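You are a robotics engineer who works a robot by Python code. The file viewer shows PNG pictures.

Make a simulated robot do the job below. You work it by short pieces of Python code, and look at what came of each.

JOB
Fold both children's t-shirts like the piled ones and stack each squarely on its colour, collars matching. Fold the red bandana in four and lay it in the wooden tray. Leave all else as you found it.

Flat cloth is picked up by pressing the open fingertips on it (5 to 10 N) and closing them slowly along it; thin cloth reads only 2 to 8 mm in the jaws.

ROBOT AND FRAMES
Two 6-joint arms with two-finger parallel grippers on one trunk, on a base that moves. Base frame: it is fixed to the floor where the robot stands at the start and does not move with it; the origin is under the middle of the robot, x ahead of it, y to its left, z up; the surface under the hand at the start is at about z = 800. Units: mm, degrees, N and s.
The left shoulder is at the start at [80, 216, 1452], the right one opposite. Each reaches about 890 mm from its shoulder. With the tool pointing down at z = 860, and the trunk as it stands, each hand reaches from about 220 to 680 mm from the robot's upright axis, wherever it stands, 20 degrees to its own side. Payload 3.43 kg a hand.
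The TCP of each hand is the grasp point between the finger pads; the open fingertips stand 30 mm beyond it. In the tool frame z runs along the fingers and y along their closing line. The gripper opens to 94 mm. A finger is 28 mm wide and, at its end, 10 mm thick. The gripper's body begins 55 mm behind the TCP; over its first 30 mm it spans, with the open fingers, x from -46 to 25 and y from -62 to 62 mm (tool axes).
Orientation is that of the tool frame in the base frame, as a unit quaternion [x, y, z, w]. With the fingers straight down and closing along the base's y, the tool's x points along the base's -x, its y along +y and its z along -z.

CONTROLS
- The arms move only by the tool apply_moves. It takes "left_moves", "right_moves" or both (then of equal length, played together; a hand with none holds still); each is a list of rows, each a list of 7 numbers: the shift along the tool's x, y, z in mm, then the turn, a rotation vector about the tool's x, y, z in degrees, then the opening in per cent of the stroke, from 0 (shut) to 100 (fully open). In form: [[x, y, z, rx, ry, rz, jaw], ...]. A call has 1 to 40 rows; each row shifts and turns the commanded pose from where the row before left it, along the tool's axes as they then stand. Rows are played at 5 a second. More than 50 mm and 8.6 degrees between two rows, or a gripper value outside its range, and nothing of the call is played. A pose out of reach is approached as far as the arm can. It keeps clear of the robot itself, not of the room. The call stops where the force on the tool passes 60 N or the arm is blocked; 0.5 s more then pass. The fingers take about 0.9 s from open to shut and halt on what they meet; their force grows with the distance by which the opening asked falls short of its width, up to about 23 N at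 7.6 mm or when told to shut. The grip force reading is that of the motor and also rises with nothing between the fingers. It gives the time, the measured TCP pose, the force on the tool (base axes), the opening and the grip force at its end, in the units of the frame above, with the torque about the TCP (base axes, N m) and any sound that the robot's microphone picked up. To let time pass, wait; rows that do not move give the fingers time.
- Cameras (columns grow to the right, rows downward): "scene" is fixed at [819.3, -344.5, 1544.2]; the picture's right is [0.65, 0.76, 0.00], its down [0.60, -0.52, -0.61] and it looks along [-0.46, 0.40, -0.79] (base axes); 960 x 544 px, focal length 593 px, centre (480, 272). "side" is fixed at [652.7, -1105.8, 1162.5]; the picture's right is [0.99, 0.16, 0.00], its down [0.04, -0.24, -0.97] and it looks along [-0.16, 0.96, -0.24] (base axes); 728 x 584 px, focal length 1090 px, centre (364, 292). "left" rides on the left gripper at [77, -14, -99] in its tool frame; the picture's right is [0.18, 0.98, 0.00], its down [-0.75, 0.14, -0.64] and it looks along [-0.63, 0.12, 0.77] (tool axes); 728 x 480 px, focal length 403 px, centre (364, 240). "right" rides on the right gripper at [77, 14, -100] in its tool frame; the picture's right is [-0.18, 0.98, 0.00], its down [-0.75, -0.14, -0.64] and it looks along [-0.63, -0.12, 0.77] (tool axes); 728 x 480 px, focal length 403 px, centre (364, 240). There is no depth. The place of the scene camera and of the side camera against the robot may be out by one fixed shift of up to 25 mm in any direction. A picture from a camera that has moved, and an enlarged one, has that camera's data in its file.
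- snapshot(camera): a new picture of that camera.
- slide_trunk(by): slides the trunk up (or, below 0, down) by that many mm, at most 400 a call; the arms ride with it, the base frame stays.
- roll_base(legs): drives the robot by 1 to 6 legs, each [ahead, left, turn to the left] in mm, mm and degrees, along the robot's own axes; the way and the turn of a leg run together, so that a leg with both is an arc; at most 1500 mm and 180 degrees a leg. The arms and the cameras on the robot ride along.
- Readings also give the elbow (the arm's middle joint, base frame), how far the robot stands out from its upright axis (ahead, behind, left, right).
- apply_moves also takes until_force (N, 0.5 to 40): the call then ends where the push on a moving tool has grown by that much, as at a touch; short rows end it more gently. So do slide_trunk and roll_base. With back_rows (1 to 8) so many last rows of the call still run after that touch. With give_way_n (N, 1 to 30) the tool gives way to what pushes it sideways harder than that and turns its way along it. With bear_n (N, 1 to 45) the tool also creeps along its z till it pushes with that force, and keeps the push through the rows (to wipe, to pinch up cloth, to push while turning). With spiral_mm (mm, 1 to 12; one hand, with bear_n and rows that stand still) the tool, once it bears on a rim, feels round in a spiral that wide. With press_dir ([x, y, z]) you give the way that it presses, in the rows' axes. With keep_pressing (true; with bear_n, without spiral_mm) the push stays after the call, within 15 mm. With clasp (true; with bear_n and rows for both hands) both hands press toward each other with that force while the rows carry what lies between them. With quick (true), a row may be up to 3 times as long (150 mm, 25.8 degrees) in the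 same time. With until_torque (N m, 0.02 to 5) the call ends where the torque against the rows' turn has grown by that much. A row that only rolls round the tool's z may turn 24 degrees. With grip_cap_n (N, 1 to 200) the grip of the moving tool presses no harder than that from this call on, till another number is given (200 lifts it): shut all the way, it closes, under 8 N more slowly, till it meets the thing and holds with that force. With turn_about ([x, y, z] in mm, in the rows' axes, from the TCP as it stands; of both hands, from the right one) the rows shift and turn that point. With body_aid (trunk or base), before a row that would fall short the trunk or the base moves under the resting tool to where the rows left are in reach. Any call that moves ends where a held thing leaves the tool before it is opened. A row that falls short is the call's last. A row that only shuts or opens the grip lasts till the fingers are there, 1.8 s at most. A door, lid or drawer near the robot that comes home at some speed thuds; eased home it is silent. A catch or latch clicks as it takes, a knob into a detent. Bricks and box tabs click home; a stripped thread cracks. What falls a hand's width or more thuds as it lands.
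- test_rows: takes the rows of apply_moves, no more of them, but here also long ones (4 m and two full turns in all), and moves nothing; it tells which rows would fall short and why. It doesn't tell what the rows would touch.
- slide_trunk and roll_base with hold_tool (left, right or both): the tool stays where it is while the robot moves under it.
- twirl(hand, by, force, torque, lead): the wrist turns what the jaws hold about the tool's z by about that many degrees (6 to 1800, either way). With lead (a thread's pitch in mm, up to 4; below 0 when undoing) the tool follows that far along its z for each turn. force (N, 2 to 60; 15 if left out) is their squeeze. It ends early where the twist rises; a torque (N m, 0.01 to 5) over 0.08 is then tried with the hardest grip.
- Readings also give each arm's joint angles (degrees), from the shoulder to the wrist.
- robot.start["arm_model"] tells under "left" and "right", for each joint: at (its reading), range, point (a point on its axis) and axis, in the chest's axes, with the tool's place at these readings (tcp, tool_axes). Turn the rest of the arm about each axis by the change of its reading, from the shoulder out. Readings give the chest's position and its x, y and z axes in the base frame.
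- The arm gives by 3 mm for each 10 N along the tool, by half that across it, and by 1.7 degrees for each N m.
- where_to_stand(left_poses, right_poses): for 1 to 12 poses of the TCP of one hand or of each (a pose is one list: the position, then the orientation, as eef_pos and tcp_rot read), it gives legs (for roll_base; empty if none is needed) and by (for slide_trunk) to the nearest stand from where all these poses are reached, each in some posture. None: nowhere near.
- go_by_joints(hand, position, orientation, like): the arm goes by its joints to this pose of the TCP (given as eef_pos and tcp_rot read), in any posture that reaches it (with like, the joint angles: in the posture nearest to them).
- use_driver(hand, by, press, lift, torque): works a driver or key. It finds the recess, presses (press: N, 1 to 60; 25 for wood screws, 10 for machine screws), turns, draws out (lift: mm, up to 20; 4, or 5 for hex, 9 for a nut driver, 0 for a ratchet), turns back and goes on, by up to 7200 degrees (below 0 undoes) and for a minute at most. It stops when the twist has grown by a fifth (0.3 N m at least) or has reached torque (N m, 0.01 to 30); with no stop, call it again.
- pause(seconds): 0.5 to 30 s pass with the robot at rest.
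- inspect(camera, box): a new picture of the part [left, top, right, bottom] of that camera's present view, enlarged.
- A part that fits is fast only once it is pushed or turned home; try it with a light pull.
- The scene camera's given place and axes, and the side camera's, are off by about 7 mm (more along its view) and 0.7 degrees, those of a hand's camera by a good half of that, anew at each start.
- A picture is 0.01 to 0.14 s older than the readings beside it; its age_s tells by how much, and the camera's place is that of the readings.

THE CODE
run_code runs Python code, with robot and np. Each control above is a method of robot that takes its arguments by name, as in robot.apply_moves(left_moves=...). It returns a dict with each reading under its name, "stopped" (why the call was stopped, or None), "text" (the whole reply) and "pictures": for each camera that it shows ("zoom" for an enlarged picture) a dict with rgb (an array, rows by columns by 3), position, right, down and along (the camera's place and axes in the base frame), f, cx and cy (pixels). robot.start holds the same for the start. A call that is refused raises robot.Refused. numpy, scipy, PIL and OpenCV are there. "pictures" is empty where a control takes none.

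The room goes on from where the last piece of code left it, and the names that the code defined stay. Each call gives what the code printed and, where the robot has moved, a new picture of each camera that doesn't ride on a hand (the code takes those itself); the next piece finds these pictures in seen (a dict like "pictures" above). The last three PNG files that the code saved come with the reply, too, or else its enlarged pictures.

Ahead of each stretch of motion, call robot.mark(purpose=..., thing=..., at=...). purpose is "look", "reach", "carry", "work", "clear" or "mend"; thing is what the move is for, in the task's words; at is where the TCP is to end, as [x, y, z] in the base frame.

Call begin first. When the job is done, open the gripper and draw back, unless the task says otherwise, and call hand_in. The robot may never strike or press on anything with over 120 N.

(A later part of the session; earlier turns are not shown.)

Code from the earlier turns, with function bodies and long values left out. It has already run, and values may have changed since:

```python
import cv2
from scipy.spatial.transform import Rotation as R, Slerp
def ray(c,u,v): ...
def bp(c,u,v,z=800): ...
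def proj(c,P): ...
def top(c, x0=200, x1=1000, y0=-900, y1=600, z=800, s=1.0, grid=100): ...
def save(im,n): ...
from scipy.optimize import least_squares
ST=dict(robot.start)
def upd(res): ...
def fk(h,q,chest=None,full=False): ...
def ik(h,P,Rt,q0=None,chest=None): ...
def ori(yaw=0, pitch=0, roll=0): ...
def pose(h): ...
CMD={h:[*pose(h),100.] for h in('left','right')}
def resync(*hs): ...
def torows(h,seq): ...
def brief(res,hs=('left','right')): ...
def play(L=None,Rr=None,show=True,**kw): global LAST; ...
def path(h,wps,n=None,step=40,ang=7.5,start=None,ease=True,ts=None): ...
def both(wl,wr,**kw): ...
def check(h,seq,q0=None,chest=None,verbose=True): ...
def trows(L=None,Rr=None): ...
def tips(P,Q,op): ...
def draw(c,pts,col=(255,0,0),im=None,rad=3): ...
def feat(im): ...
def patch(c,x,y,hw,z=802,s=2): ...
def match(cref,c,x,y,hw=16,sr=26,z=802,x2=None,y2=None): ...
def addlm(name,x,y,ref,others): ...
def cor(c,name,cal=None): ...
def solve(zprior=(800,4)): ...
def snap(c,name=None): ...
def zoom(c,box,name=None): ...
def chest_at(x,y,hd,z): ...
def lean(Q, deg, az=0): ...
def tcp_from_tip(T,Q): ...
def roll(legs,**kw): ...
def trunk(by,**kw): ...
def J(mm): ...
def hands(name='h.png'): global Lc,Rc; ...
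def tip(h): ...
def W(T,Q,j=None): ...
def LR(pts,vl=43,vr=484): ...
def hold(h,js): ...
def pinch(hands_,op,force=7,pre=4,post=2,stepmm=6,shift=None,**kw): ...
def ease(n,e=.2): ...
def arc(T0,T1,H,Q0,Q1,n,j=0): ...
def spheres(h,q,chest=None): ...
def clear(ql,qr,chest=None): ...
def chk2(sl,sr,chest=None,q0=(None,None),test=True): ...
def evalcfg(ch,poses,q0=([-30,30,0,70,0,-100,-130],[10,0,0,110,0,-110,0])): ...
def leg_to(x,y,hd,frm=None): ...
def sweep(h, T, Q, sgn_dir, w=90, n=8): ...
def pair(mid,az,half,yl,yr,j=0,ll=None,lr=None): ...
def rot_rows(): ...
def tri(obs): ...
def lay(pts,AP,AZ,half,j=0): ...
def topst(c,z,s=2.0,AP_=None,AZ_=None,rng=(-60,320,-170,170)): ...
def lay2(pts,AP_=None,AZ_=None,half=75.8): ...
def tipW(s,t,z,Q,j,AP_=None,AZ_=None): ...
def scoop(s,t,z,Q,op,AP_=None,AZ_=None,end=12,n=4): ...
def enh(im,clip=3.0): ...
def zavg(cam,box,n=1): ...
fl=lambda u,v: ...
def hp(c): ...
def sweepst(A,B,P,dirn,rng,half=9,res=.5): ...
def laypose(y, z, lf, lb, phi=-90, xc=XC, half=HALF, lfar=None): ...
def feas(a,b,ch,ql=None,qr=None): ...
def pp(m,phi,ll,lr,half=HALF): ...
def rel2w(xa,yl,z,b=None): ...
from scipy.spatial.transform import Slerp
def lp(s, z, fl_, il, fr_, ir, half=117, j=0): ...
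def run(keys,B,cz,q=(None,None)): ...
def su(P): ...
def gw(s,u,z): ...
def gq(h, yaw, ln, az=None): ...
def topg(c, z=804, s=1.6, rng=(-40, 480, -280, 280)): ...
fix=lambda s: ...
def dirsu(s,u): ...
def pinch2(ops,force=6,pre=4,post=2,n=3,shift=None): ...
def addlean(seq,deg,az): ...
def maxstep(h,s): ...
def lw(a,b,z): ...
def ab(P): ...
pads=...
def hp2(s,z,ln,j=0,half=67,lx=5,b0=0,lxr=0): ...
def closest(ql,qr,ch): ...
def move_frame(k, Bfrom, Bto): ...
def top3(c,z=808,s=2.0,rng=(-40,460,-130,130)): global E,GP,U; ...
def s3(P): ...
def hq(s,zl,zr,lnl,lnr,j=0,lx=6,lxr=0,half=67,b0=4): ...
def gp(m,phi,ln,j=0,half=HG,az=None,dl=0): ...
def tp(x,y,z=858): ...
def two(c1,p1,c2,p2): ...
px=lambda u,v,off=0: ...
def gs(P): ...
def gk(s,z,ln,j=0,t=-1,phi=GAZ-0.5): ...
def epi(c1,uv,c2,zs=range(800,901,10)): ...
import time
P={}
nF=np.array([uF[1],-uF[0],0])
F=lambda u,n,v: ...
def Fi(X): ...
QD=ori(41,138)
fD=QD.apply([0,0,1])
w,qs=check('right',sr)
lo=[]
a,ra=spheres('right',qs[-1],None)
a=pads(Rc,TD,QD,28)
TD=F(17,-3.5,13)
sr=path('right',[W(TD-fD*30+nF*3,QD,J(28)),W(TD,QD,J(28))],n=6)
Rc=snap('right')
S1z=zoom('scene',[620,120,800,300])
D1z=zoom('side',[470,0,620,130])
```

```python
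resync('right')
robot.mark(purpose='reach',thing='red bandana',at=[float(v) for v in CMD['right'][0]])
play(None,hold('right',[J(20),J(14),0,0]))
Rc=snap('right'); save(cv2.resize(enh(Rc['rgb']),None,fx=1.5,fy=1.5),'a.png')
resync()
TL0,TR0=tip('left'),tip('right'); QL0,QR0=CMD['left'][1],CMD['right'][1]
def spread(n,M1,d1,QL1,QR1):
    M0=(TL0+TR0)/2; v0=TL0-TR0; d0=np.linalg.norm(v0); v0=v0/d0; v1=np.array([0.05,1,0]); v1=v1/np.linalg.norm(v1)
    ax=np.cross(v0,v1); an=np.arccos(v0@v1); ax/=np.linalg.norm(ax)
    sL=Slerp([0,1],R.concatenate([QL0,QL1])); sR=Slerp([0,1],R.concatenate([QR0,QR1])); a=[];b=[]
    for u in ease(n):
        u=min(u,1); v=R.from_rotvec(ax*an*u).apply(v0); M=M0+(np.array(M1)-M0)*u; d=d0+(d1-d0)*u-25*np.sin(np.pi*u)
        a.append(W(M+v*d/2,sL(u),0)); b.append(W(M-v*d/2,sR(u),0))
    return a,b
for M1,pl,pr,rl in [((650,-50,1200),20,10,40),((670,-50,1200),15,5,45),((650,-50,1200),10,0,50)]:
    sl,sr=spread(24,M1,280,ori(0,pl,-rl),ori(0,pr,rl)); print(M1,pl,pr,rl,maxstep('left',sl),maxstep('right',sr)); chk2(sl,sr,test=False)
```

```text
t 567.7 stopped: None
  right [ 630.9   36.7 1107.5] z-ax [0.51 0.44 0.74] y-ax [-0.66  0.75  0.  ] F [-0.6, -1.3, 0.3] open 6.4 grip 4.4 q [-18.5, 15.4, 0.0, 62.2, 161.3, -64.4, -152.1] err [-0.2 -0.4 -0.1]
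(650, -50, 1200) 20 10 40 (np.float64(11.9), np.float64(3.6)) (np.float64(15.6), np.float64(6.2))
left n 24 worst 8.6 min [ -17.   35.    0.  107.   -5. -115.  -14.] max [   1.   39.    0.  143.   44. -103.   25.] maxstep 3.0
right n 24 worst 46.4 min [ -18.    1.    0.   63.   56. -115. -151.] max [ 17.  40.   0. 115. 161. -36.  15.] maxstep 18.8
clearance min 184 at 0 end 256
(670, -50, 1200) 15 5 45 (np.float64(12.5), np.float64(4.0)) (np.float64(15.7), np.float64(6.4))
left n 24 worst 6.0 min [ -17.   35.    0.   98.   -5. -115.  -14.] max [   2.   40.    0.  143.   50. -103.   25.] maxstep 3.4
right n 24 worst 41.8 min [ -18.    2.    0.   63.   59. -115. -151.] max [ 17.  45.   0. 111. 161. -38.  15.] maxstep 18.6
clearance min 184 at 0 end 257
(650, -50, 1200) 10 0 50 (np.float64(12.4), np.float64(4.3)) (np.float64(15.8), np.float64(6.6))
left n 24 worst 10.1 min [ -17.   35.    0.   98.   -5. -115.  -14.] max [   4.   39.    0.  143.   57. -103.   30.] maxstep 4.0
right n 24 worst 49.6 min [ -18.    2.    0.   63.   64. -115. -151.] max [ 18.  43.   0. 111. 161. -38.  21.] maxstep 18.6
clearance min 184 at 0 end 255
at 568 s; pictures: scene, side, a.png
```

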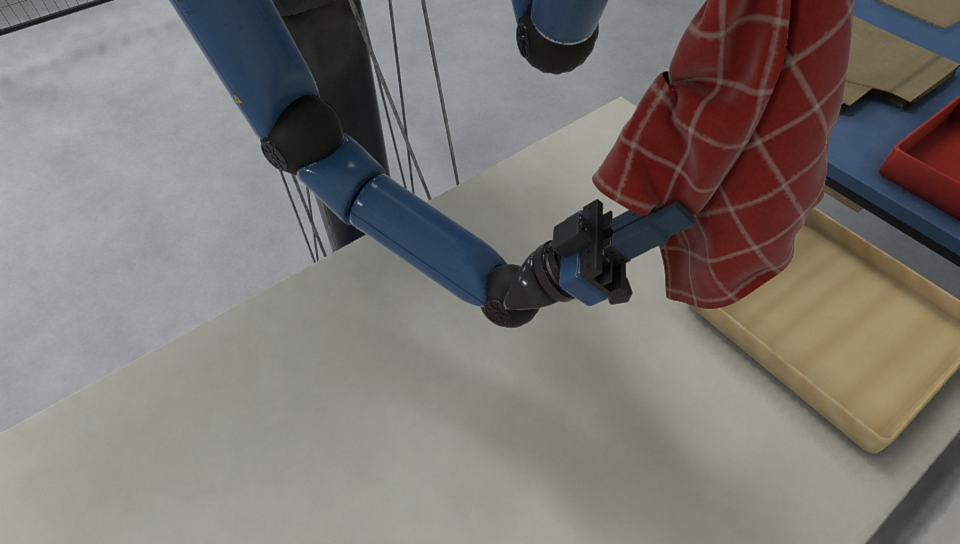

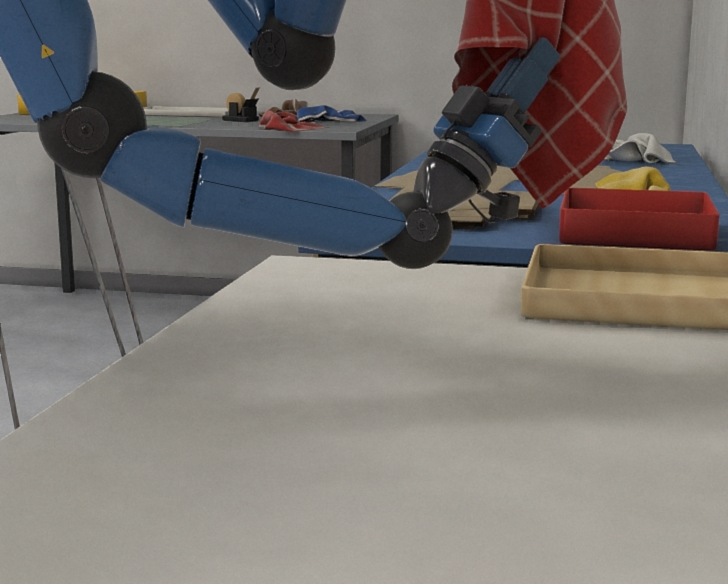

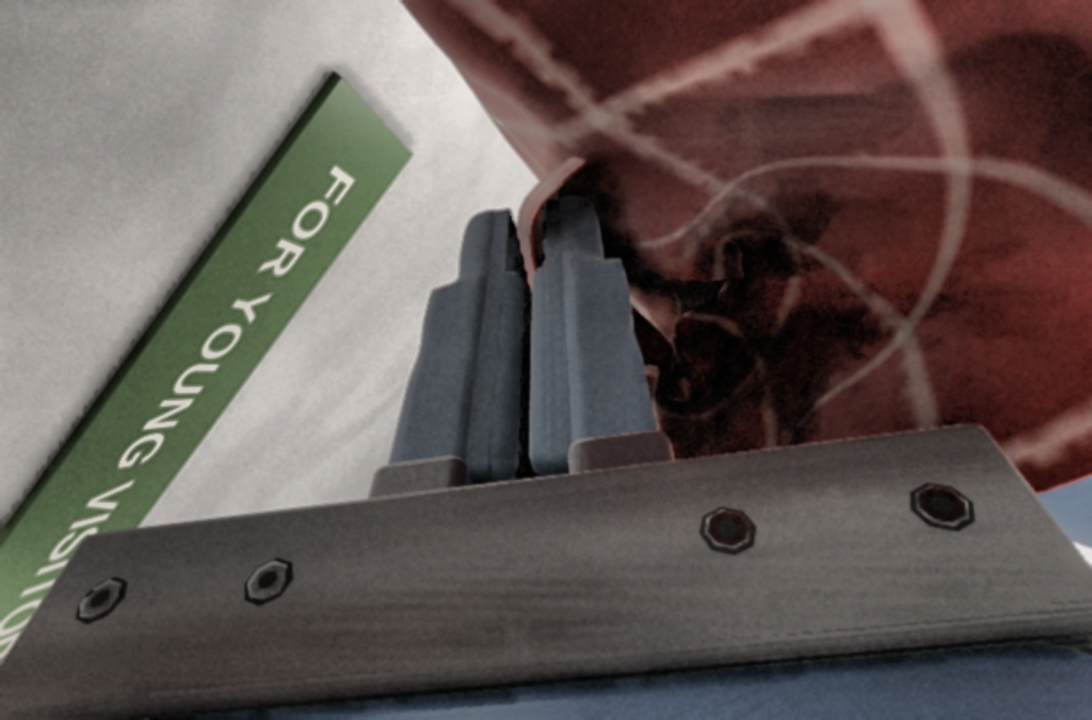

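```python
Z180=R.from_euler('z',180,degrees=True)
PH=-35; gB=np.array([np.cos(np.radians(PH)),np.sin(np.radians(PH)),0]); vB=np.array([-gB[1],gB[0],0])
def qb(yaw,pitch,roll=0): return ori(PH+yaw,pitch,roll)*Z180
M1=np.array([620,-90,1205.])
for yl,pl in [(-10,70),(-25,70),(-10,55),(-25,50)]:
    k=W(M1+vB*140,qb(yl,pl)); q,e=ik('left',k[0],k[1],[-10,30,0,110,30,-50,150]); print('L',yl,pl,round(e,1),np.round(q))
for yr,pr in [(25,75),(10,75),(0,70),(25,60)]:
    k=W(M1-vB*140,qb(yr,pr)); q,e=ik('right',k[0],k[1],[0,10,0,120,-30,-50,-140]); print('R',yr,pr,round(e,1),np.round(q))
print(ST['left_joint angles'],ST['right_joint angles'])
```

```text
L -10 70 0.0 [ -8.  23.   0. 114.  33. -73. 156.]
L -25 70 0.0 [ -3.  28.   0. 105.  51. -80. 143.]
L -10 55 0.0 [-10.  32.   0. 111.  26. -92. 161.]
L -25 50 0.0 [  -7.   38.    0.  102.   37. -100.  150.]
R 25 75 18.9 [  -5.   -8.    0.  147.  -14.  -63. -171.]
R 10 75 0.0 [ -18.   -4.    0.  147.  -40.  -76. -156.]
R 0 70 0.0 [ -23.    4.    0.  143.  -50.  -89. -153.]
R 25 60 25.7 [  -6.    8.    0.  147.  -13.  -96. -172.]
[-17.5, 35.1, 0.0, 143.0, -5.5, -102.9, -14.7] [-18.5, 15.4, 0.0, 62.2, 161.3, -64.4, -152.1]
at 568 s; pictures: none, as the robot has not moved
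```

```python
x,y,hd=ST['robot x, y, heading']
def trial(P0,ph,cz,half=160,verbose=True):
    g=np.array([np.cos(np.radians(ph)),np.sin(np.radians(ph)),0]); v=np.array([-g[1],g[0],0]); ch=chest_at(x,y,hd,cz)
    ql=np.array([-10,30,0,110,30,-50,150.]); qr=np.array([-18,0,0,130,-30,-70,-150.]); out=[]
    for s,z,pl,pr in [(0,1205,65,72),(-100,1100,50,58),(-250,925,25,35),(-120,930,22,35),(0,812,15,35)]:
        M=np.array([P0[0],P0[1],z])+g*s
        a=W(M+v*half,ori(ph-10,pl)*Z180); b=W(M-v*half,ori(ph+5,pr)*Z180)
        ql,e1=ik('left',a[0],a[1],ql,ch); qr,e2=ik('right',b[0],b[1],qr,ch)
        if verbose: print('  ',s,z,round(e1),np.round(ql),round(e2),np.round(qr),round(clear(ql,qr,ch)))
for P0,ph,cz in [((660,-110),-35,1400),((660,-150),-35,1400),((680,-100),-25,1400)]:
    print(P0,ph,cz); trial(P0,ph,cz)
```

```text
(660, -110) -35 1400
   0 1205 0 [ -8.  32.   0. 101.  31. -75. 155.] 0 [ -11.    3.    0.  142.  -36.  -79. -159.] 221
   -100 1100 0 [ -5.  19.   0. 112.  27. -88. 153.] 0 [ -24.  -12.    0.  144.  -42.  -88. -145.] 217
   -250 925 0 [ -2.   1.   0. 113.  16. -95. 144.] 0 [ -47.  -25.    0.  133.  -34.  -96. -113.] 191
   -120 930 0 [-11.  21.   0.  89.  11. -91. 151.] 0 [ -17.  -15.    0.  126.  -23.  -85. -140.] 207
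   0 812 23 [-16.  53.   0.  12.   8. -48. 150.] 0 [  -1.   -2.    0.   93.  -18.  -61. -147.] 199
(660, -150) -35 1400
   0 1205 0 [-13.  33.   0.  99.  28. -72. 158.] 0 [  -2.    3.    0.  142.  -28.  -77. -163.] 221
   -100 1100 0 [-11.  20.   0. 110.  24. -85. 157.] 0 [ -14.  -14.    0.  146.  -34.  -83. -150.] 217
   -250 925 0 [ -9.   2.   0. 112.  14. -93. 150.] 0 [ -37.  -30.    0.  135.  -31.  -89. -120.] 208
   -120 930 0 [-15.  23.   0.  86.  10. -89. 155.] 0 [  -8.  -16.    0.  127.  -19.  -82. -148.] 207
   0 812 33 [-20.  53.   0.  12.   7. -47. 154.] 0 [   5.   -1.    0.   92.  -15.  -59. -154.] 198
(680, -100) -25 1400
   0 1205 0 [-10.  29.   0. 107.  21. -74. 164.] 0 [  -2.    6.    0.  137.  -19.  -73. -168.] 221
   -100 1100 0 [ -8.  15.   0. 118.  18. -86. 163.] 0 [ -11.  -11.    0.  143.  -24.  -79. -160.] 217
   -250 925 0 [ -8.  -4.   0. 119.  10. -92. 158.] 0 [ -28.  -30.    0.  135.  -24.  -80. -136.] 208
   -120 930 0 [-12.  18.   0.  94.   7. -91. 162.] 0 [  -6.  -12.    0.  124.  -13.  -80. -158.] 207
   0 812 12 [-15.  53.   0.  12.   6. -49. 160.] 0 [   2.    4.    0.   86.  -10.  -56. -162.] 204
at 568 s; pictures: none, as the robot has not moved
```

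```python
PH=-33; gB=np.array([np.cos(np.radians(PH)),np.sin(np.radians(PH)),0]); vB=np.array([-gB[1],gB[0],0])
M1=np.array([648,-125,1210.]); d1=280
resync(); TL0,TR0=tip('left'),tip('right')
a=W(M1+vB*d1/2,qb(-12,65)); qL1,e1=ik('left',a[0],a[1],[-10,30,0,110,30,-50,150])
b=W(M1-vB*d1/2,qb(3,72)); qR1,e2=ik('right',b[0],b[1],[-10,0,0,140,-30,-70,-150]); print(e1,e2,qL1.round(),qR1.round())
def wrist_solve(h,T,w,q0):
    def f(x):
        q=np.array([x[0],x[1],0,x[2],*w]); p,A=fk(h,q); return p+30*A[:,2]-T
    s=least_squares(f,q0[[0,1,3]]); return np.array([s.x[0],s.x[1],0,s.x[2],*w])
def swing(n,dipR=22,dipL=25):
    M0=(TL0+TR0)/2; v0=TL0-TR0; d0=np.linalg.norm(v0); v0=v0/d0
    ax=np.cross(v0,vB); an=np.arccos(v0@vB); ax/=np.linalg.norm(ax)
    ql=np.array(ST['left_joint angles'],float); qr=np.array(ST['right_joint angles'],float); wl0,wr0=ql[4:].copy(),qr[4:].copy()
    A=[];B=[];Q=[]
    for u in ease(n,.12):
        u=min(u,1); ur=min(1,u*1.15); ur=ur*ur*(3-2*ur)*.5+.5*ur
        v=R.from_rotvec(ax*an*ur).apply(v0); M=M0+(M1-M0)*u; d=d0+(d1-d0)*u-28*np.sin(np.pi*u)**.7
        wl=wl0+(qL1[4:]-wl0)*u+[0,dipL*np.sin(np.pi*u),0]; wr=wr0+(qR1[4:]-wr0)*u+[0,dipR*np.sin(np.pi*u),0]
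        ql=wrist_solve('left',M+v*d/2,wl,ql); qr=wrist_solve('right',M-v*d/2,wr,qr)
        A.append(W(M+v*d/2,R.from_matrix(fk('left',ql)[1]),0)); B.append(W(M-v*d/2,R.from_matrix(fk('right',qr)[1]),0)); Q.append((ql,qr))
    return A,B,Q
sl,sr,QQ=swing(34)
print(maxstep('left',sl),maxstep('right',sr)); ok=chk2(sl,sr); print(ok)
for i in range(0,34,3):
    print(i,np.round(sl[i][0]+30*sl[i][1].apply([0,0,1])),np.round(sl[i][1].apply([0,0,1]),1),np.round(sl[i][1].apply([1,0,0]),1),'|',np.round(sr[i][0]+30*sr[i][1].apply([0,0,1])),np.round(sr[i][1].apply([0,0,1]),1),np.round(sr[i][1].apply([1,0,0]),1))
```

```text
2.0809617899245668e-13 2.560853844722198e-13 [-12.  30.   0. 107.  28. -77. 159.] [ -11.    4.    0.  142.  -36.  -80. -159.]
(np.float64(9.6), np.float64(6.8)) (np.float64(13.3), np.float64(8.2))
left n 34 worst 0.0 min [ -18.   19.    0.  107.   -5. -102.  -14.] max [-12.  35.   0. 143.  28. -63. 159.] maxstep 5.8
right n 34 worst 0.0 min [ -18.   -7.    0.   63.  -36.  -80. -159.] max [  10.   15.    0.  146.  160.  -50. -152.] maxstep 6.6
clearance min 181 at 32 end 181
every row is in reach
True
0 [ 620.  101. 1380.] [ 0.9 -0.3 -0.3] [-0.2  0.3 -0.9] | [ 646.   49. 1130.] [0.5 0.4 0.7] [ 0.6  0.5 -0.7]
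3 [ 625.   94. 1373.] [ 0.9 -0.3 -0.2] [-0.2  0.1 -1. ] | [ 642.   31. 1132.] [0.5 0.5 0.7] [ 0.6  0.3 -0.7]
6 [ 637.   87. 1361.] [ 0.9 -0.3 -0.1] [-0.2 -0.2 -1. ] | [ 634.   -2. 1134.] [0.5 0.7 0.5] [ 0.8 -0.1 -0.7]
9 [ 651.   82. 1347.] [ 0.9 -0.4 -0.1] [-0.3 -0.5 -0.8] | [ 623.  -37. 1139.] [0.6 0.7 0.4] [ 0.8 -0.4 -0.5]
12 [ 665.   77. 1328.] [ 0.9 -0.4 -0.1] [-0.4 -0.7 -0.6] | [ 612.  -72. 1149.] [0.7 0.7 0.2] [ 0.7 -0.7 -0.2]
15 [ 679.   69. 1306.] [ 0.9 -0.4 -0.1] [-0.4 -0.8 -0.3] | [ 601. -105. 1162.] [0.8 0.5 0.1] [ 0.5 -0.8  0.2]
18 [ 692.   59. 1282.] [ 0.9 -0.5 -0.1] [-0.5 -0.9  0. ] | [ 591. -135. 1177.] [ 0.9  0.4 -0.1] [ 0.4 -0.8  0.5]
21 [ 702.   45. 1257.] [ 0.8 -0.5 -0.2] [-0.4 -0.8  0.4] | [ 584. -162. 1193.] [ 1.   0.2 -0.1] [ 0.3 -0.7  0.7]
24 [ 711.   29. 1235.] [ 0.8 -0.5 -0.3] [-0.3 -0.7  0.6] | [ 578. -186. 1206.] [ 1.   0.  -0.2] [ 0.2 -0.5  0.9]
27 [ 717.   12. 1216.] [ 0.7 -0.6 -0.3] [-0.1 -0.5  0.8] | [ 575. -208. 1216.] [ 1.  -0.2 -0.2] [ 0.2 -0.3  0.9]
30 [ 722.   -3. 1212.] [ 0.7 -0.6 -0.4] [ 0.2 -0.4  0.9] | [ 573. -232. 1212.] [ 0.9 -0.4 -0.3] [ 0.2 -0.2  1. ]
33 [ 724.   -8. 1210.] [ 0.6 -0.6 -0.4] [ 0.3 -0.3  0.9] | [ 572. -242. 1210.] [ 0.8 -0.5 -0.3] [ 0.3 -0.2  1. ]
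at 572 s; pictures: scene, side
```

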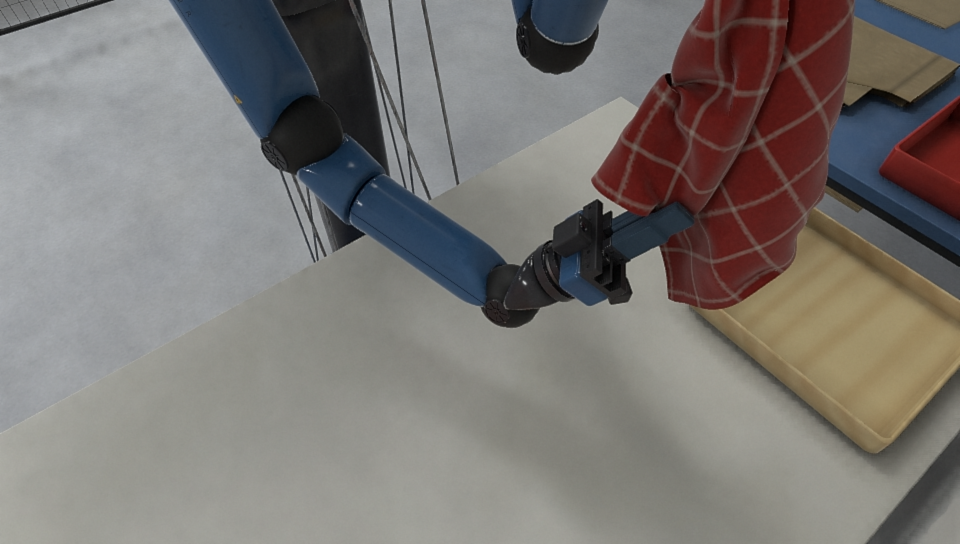

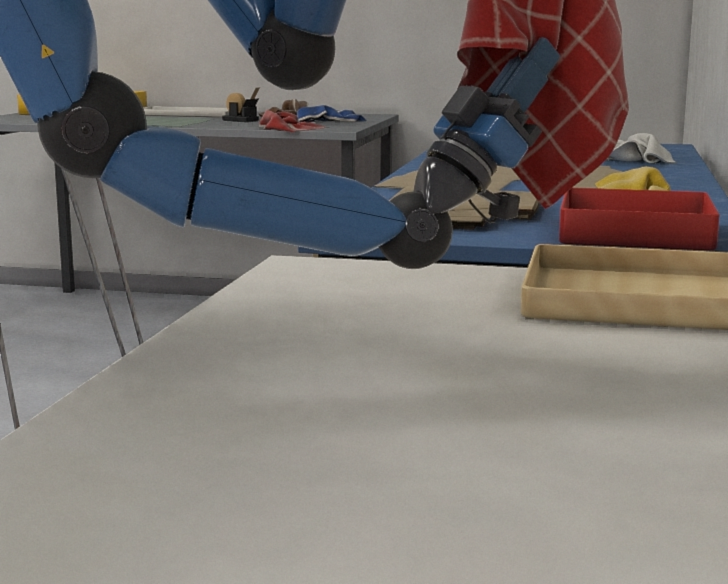

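```python
robot.mark(purpose='work',thing='red bandana',at=[float(v) for v in (sl[-1][0]+sr[-1][0])/2])
r=play(sl,sr); hands('h.png')
```

```text
t 579.0 stopped: None
  left [ 705.1   12.2 1223. ] z-ax [ 0.64 -0.64 -0.42] y-ax [-0.7  -0.71  0.  ] F [1.5, -1.6, -0.5] open 2.2 grip 20.6 q [-11.9, 29.8, 0.0, 106.9, 27.8, -76.6, 159.7] err [0.1 0.6 0.3]
  right [ 547.9 -227.8 1218.9] z-ax [ 0.82 -0.47 -0.31] y-ax [-0.5  -0.87  0.  ] F [0.0, 1.5, -0.9] open 6.1 grip 4.6 q [-11.2, 4.2, 0.0, 141.5, -36.4, -80.4, -159.4] err [ 0.9  0.3 -0.4]
at 579 s; pictures: scene, side, h.png
```

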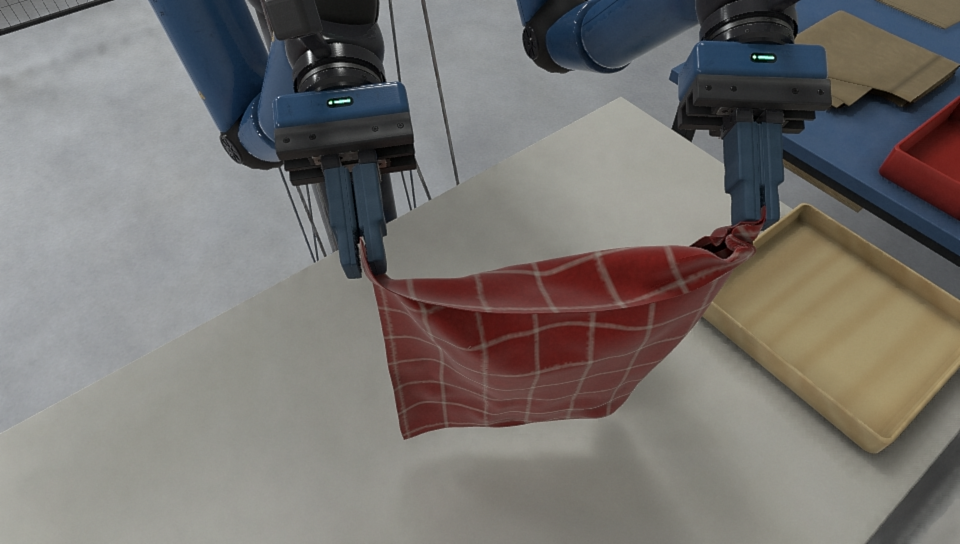

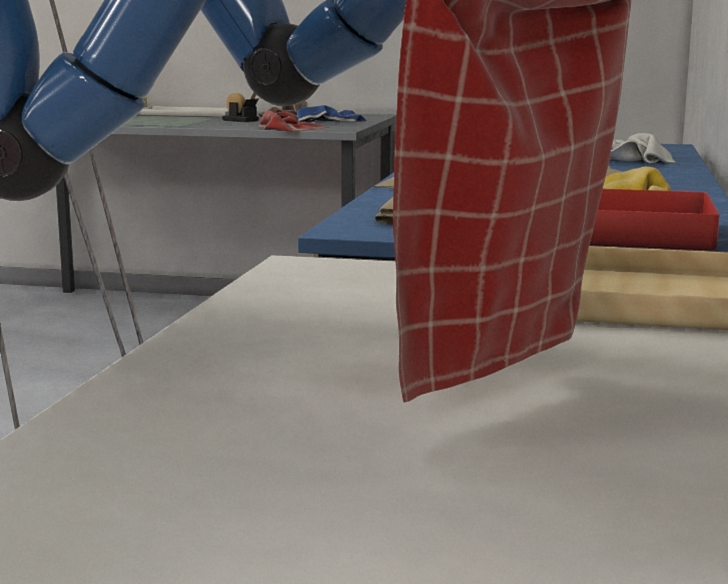

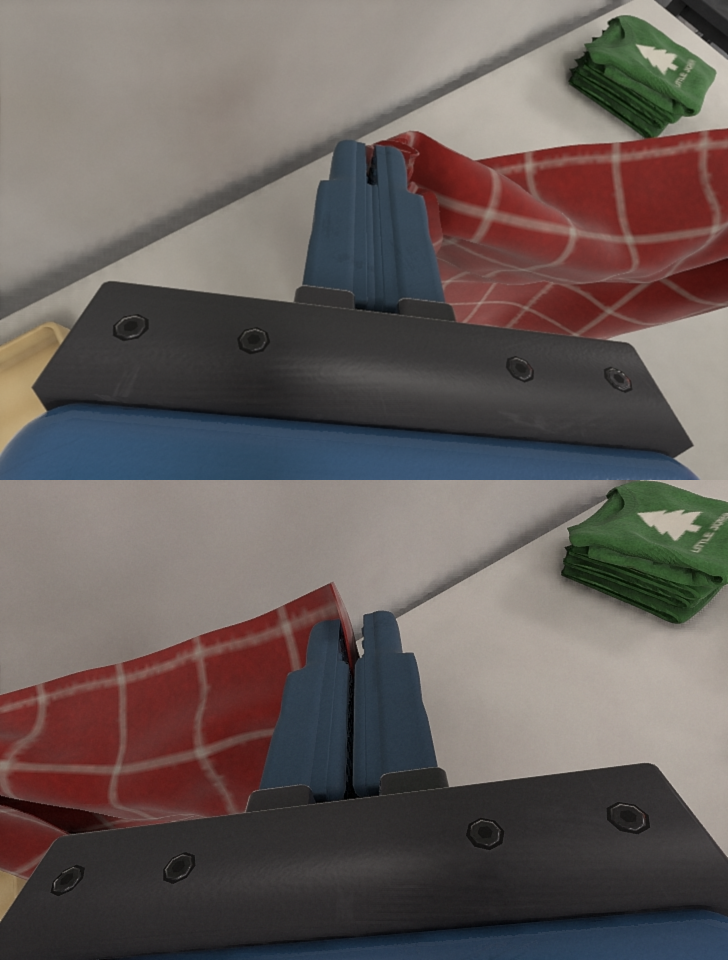

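```python
time.sleep(1)
z=zoom('scene',[650,190,800,310]); save(enh(z['rgb'],2),'a.png')
z=zoom('left',[330,100,600,330]); save(enh(z['rgb'],2),'b.png')
S1z=zoom('scene',[330,190,800,460]); save(enh(S1z['rgb'],2),'c.png')
```

```text
at 584 s; pictures: a.png, b.png, c.png
```

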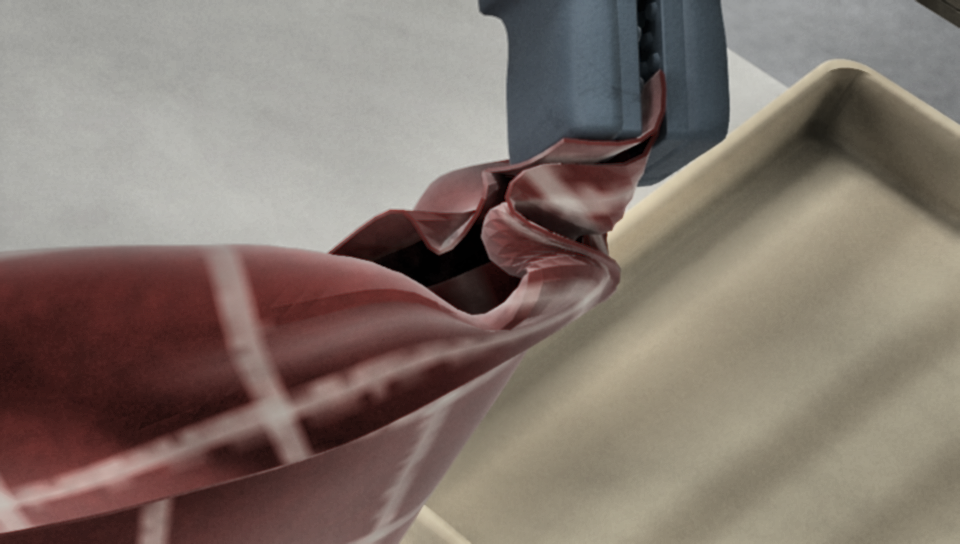

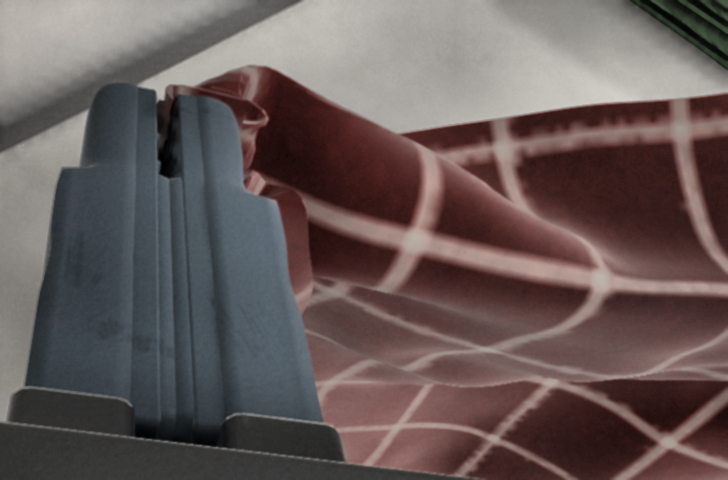

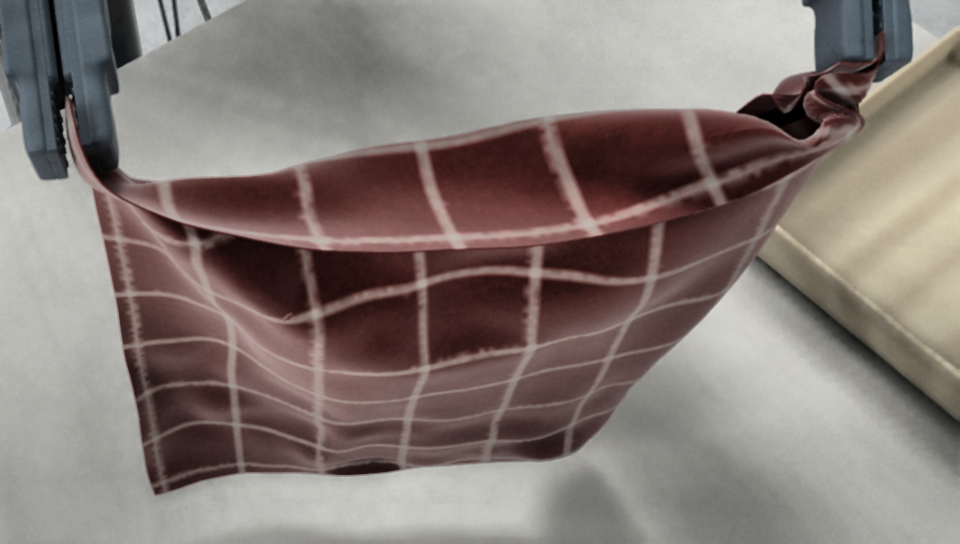

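```python
Sd=snap('side'); Sc=snap('scene')
print('bottom right corner',*tri([(S1z,(156,494)),(Sd,(403,402))]))
resync()
dS=332
a=W(M1+vB*(140+10),qb(-45,68)); b=W(M1-vB*(dS-150),qb(8,72))
sl,sr=both([a],[b],step=7,ang=4); print(len(sl)); ok=chk2(sl,sr)
if ok:
    robot.mark(purpose='work',thing='red bandana',at=[float(v) for v in (sl[-1][0]+sr[-1][0])/2])
    r=play(sl,sr); time.sleep(1)
    z=zoom('scene',[650,170,830,310]); save(enh(z['rgb'],2),'a.png')
    S1z=zoom('scene',[290,190,830,470]); save(enh(S1z['rgb'],2),'c.png'); hands('h.png')
```

```text
bottom right corner [ 539.1 -232.5  841. ] [1.6 1.6]
9
left n 9 worst 0.0 min [-11.  30.   0.  82.  30. -89. 127.] max [ -2.  42.   0. 106.  62. -77. 158.] maxstep 5.4
right n 9 worst 1.7 min [ -11.   -0.    0.  142.  -36.  -80. -168.] max [   0.    4.    0.  147.  -21.  -77. -160.] maxstep 2.2
clearance min 186 at 0 end 286
right hand would fall short: row 8 (row 8: joint 3 at its end (1 is at the shoulder); short by 3.0 mm and 0.0 degrees; the last pose is in reach with the trunk moved by 50.0 mm; with body_aid the robot looks for a place from which the rows are in reach)
at 588 s; pictures: scene, side
```

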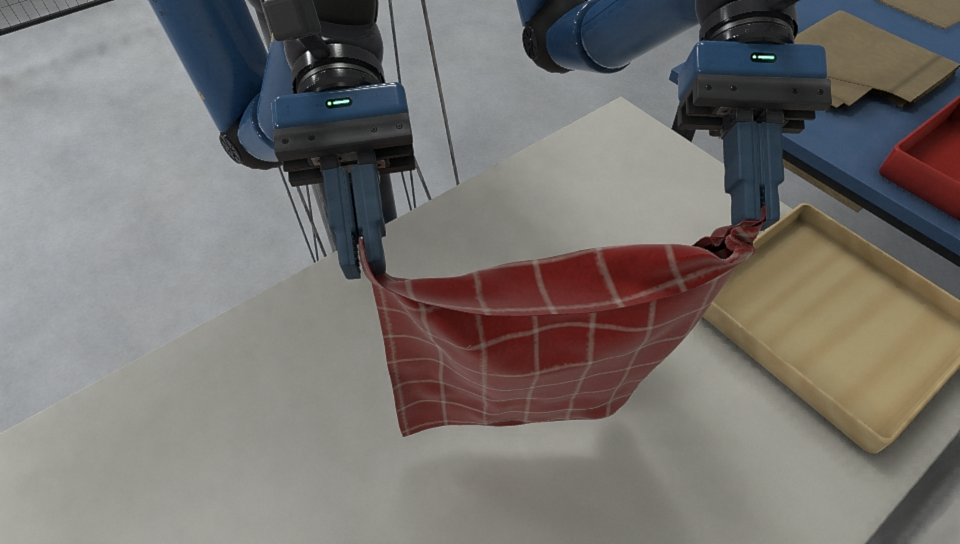

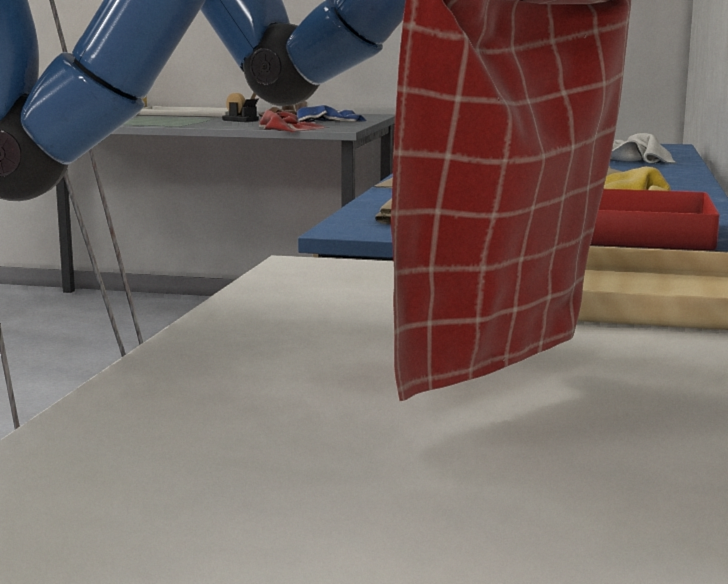

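```python
resync()
M2=M1+gB*18+[0,0,5]
a=W(M2+vB*165,qb(-45,68)); b=W(M2-vB*170,qb(6,70))
sl,sr=both([a],[b],step=7,ang=4); print(len(sl)); ok=chk2(sl,sr)
if ok:
    robot.mark(purpose='work',thing='red bandana',at=[float(v) for v in (sl[-1][0]+sr[-1][0])/2])
    r=play(sl,sr); time.sleep(1)
    z=zoom('scene',[660,170,860,320]); save(enh(z['rgb'],2),'a.png')
    S1z=zoom('scene',[300,190,840,470]); save(enh(S1z['rgb'],2),'c.png'); hands('h.png')
```

```text
9
left n 9 worst 0.0 min [-11.  30.   0.  75.  30. -88. 124.] max [ -1.  46.   0. 106.  63. -77. 158.] maxstep 5.5
right n 9 worst 0.0 min [ -11.    4.    0.  142.  -36.  -82. -167.] max [  -1.    5.    0.  144.  -24.  -80. -160.] maxstep 1.7
clearance min 186 at 0 end 287
every row is in reach
t 594.0 stopped: None
  left [ 746.4   30.  1226. ] z-ax [ 0.19 -0.91 -0.38] y-ax [-0.98 -0.2   0.  ] F [-0.3, -4.9, -0.8] open 2.2 grip 20.0 q [-1.4, 45.7, 0.0, 74.8, 63.0, -88.1, 124.3] err [-0.8 -0.8 -0.2]
  right [ 545.2 -264.7 1224.7] z-ax [ 0.84 -0.42 -0.34] y-ax [-0.45 -0.89 -0.  ] F [1.9, 4.4, -1.0] open 6.4 grip 5.4 q [-1.2, 5.0, 0.0, 143.8, -23.6, -81.1, -167.1] err [-0.2 -0.1 -0.6]
at 596 s; pictures: scene, side, a.png, c.png, h.png
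```

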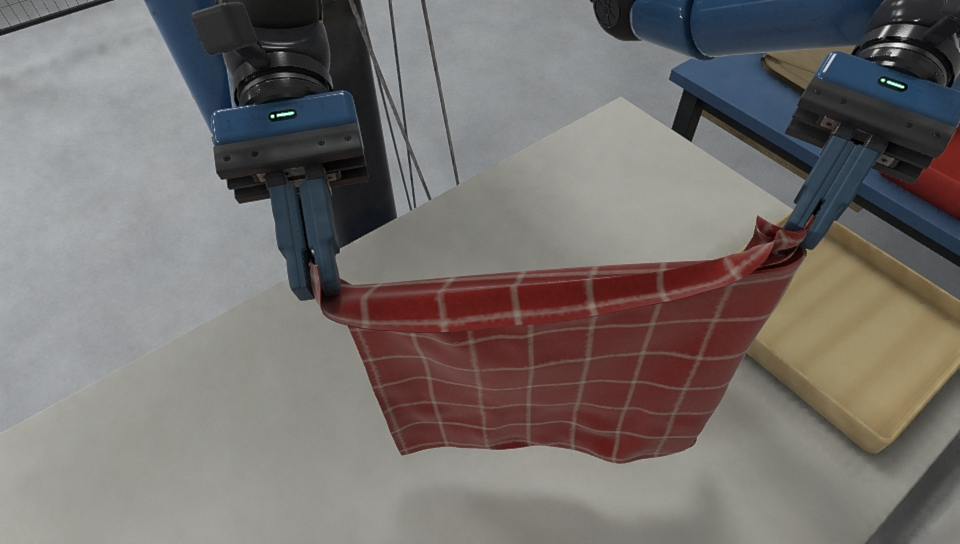

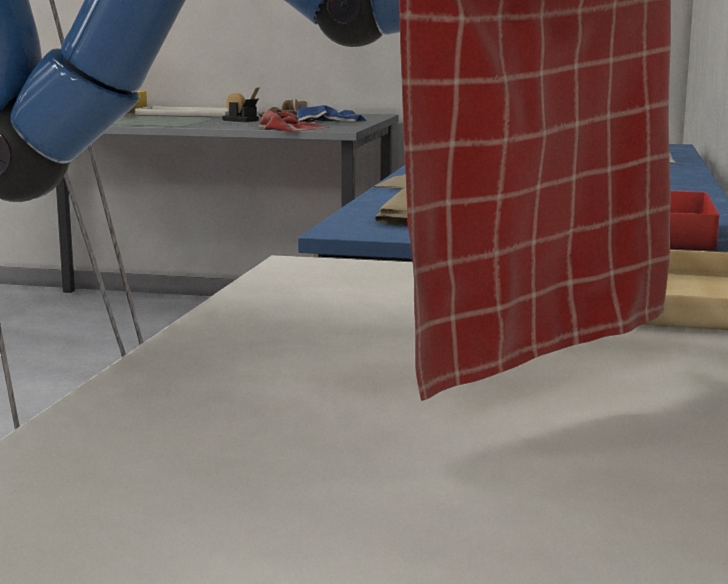

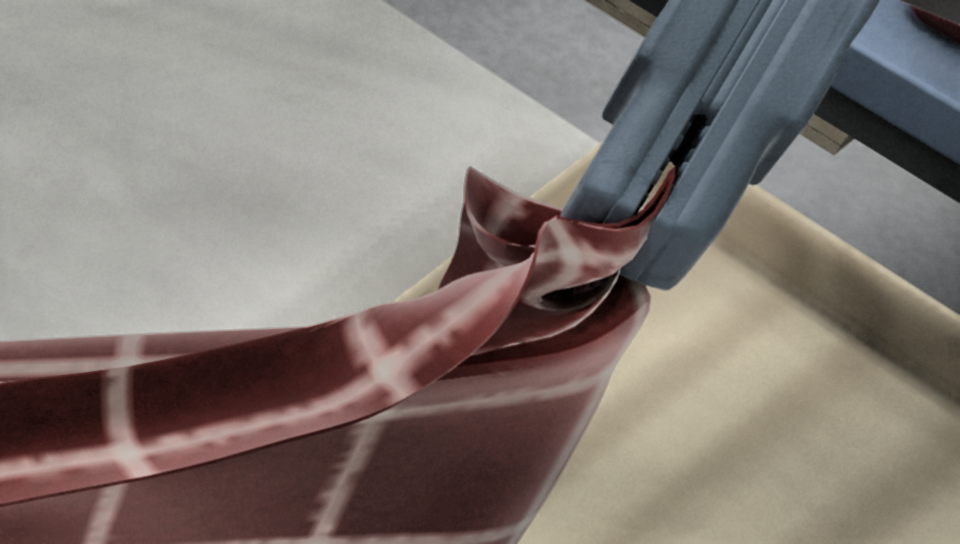

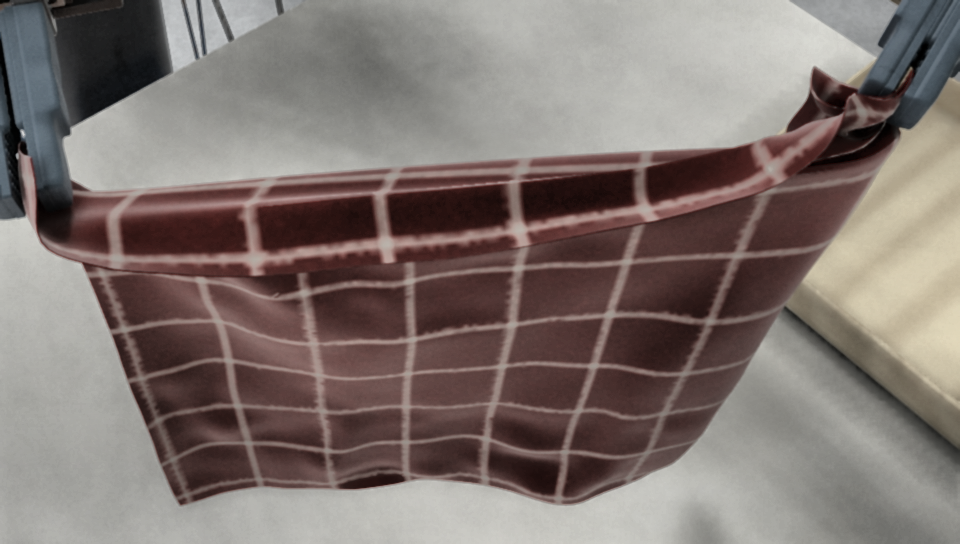

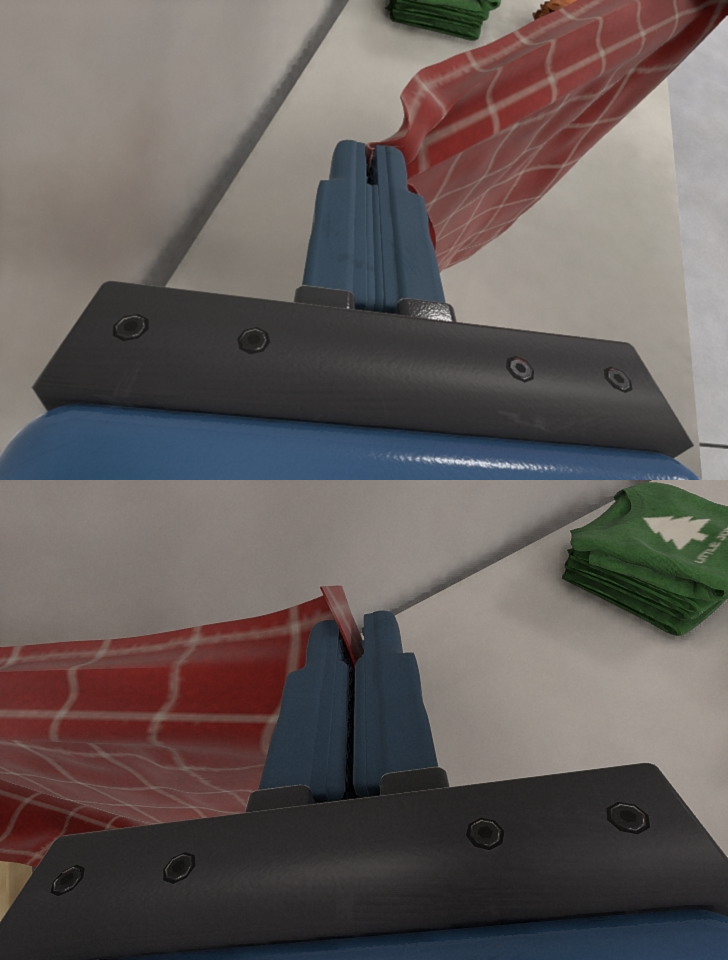

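```python
resync(); TL0,TR0=tip('left'),tip('right')
PH=-30; gB=np.array([np.cos(np.radians(PH)),np.sin(np.radians(PH)),0]); vB=np.array([-gB[1],gB[0],0])
M3=np.array([650,-165,1200.]); d3=334
best=None
for pl,rl in [(20,-30),(25,-35),(30,-30),(15,-40)]:
    a=W(M3+vB*d3/2,ori(PH,pl,rl)); q,e=ik('left',a[0],a[1],[-10,40,0,90,30,-100,0]); print(pl,rl,round(e,1),q.round())
b=W(M3-vB*d3/2,qb(0,72)); qR1,e2=ik('right',b[0],b[1],ST['right_joint angles']); print(e2,qR1.round())
```

```text
20 -30 0.0 [ -11.   60.    0.   63.   37. -109.   -5.]
25 -35 0.0 [  -9.   57.    0.   66.   43. -106.   -8.]
30 -30 0.0 [ -10.   53.    0.   74.   39. -104.   -8.]
15 -40 0.0 [  -8.   65.    0.   49.   45. -108.   -7.]
3.671842753133901e-13 [   3.    2.    0.  142.  -23.  -75. -166.]
at 596 s; pictures: none, as the robot has not moved
```

```python
a=W(M3+vB*d3/2,ori(PH,25,-35)); qL1,e=ik('left',a[0],a[1],[-10,40,0,90,30,-100,0])
ql=np.array(ST['left_joint angles'],float); wl0=ql[4:].copy(); sR=Slerp([0,1],R.concatenate([CMD['right'][1],b[1]]))
sl=[];sr=[]
for u in ease(20,.12):
    u=min(u,1); dip=9*np.sin(np.pi*u)**.6 if u<1 else 0
    TLu=TL0+(M3+vB*d3/2-TL0)*u-vB*dip*1.5; TRu=TR0+(M3-vB*d3/2-TR0)*u+vB*dip*.5
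    ql=wrist_solve('left',TLu,wl0+(qL1[4:]-wl0)*u,ql)
    sl.append(W(TLu,R.from_matrix(fk('left',ql)[1]),0)); sr.append(W(TRu,sR(u),0))
print(maxstep('left',sl),maxstep('right',sr)); ok=chk2(sl,sr)
if ok and maxstep('left',sl)[1]<8.6:
    robot.mark(purpose='work',thing='red bandana',at=[float(v) for v in (sl[-1][0]+sr[-1][0])/2])
    r=play(sl,sr); time.sleep(1)
    z=zoom('scene',[640,170,860,335]); save(enh(z['rgb'],2),'a.png')
    S1z=zoom('scene',[270,200,830,500]); save(enh(S1z['rgb'],2),'c.png'); hands('h.png')
```

```text
(np.float64(4.1), np.float64(8.2)) (np.float64(2.6), np.float64(0.2))
left n 20 worst 0.0 min [  -9.   46.    0.   66.   43. -106.   -8.] max [ -2.  57.   0.  75.  63. -88. 123.] maxstep 7.5
right n 20 worst 0.0 min [  -1.    2.    0.  142.  -24.  -81. -167.] max [   3.    5.    0.  144.  -23.  -75. -166.] maxstep 0.4
clearance min 264 at 11 end 276
every row is in reach
t 601.1 stopped: None
  left [7.3330e+02 3.0000e-01 1.2219e+03] z-ax [ 0.02 -0.67 -0.75] y-ax [ 0.62  0.59 -0.51] F [0.9, -1.9, 0.2] open 2.2 grip 20.8 q [-8.7, 56.9, 0.0, 66.1, 42.4, -106.0, -7.5] err [ 0.2  0.6 -0.4]
  right [ 541.5 -295.5 1210.1] z-ax [ 0.82 -0.48 -0.31] y-ax [-0.5  -0.86  0.  ] F [1.0, 3.1, -1.2] open 6.4 grip 4.4 q [3.2, 1.9, 0.0, 142.0, -23.3, -74.8, -165.9] err [-0.3 -0.1  0.8]
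at 603 s; pictures: scene, side, a.png, c.png, h.png
```

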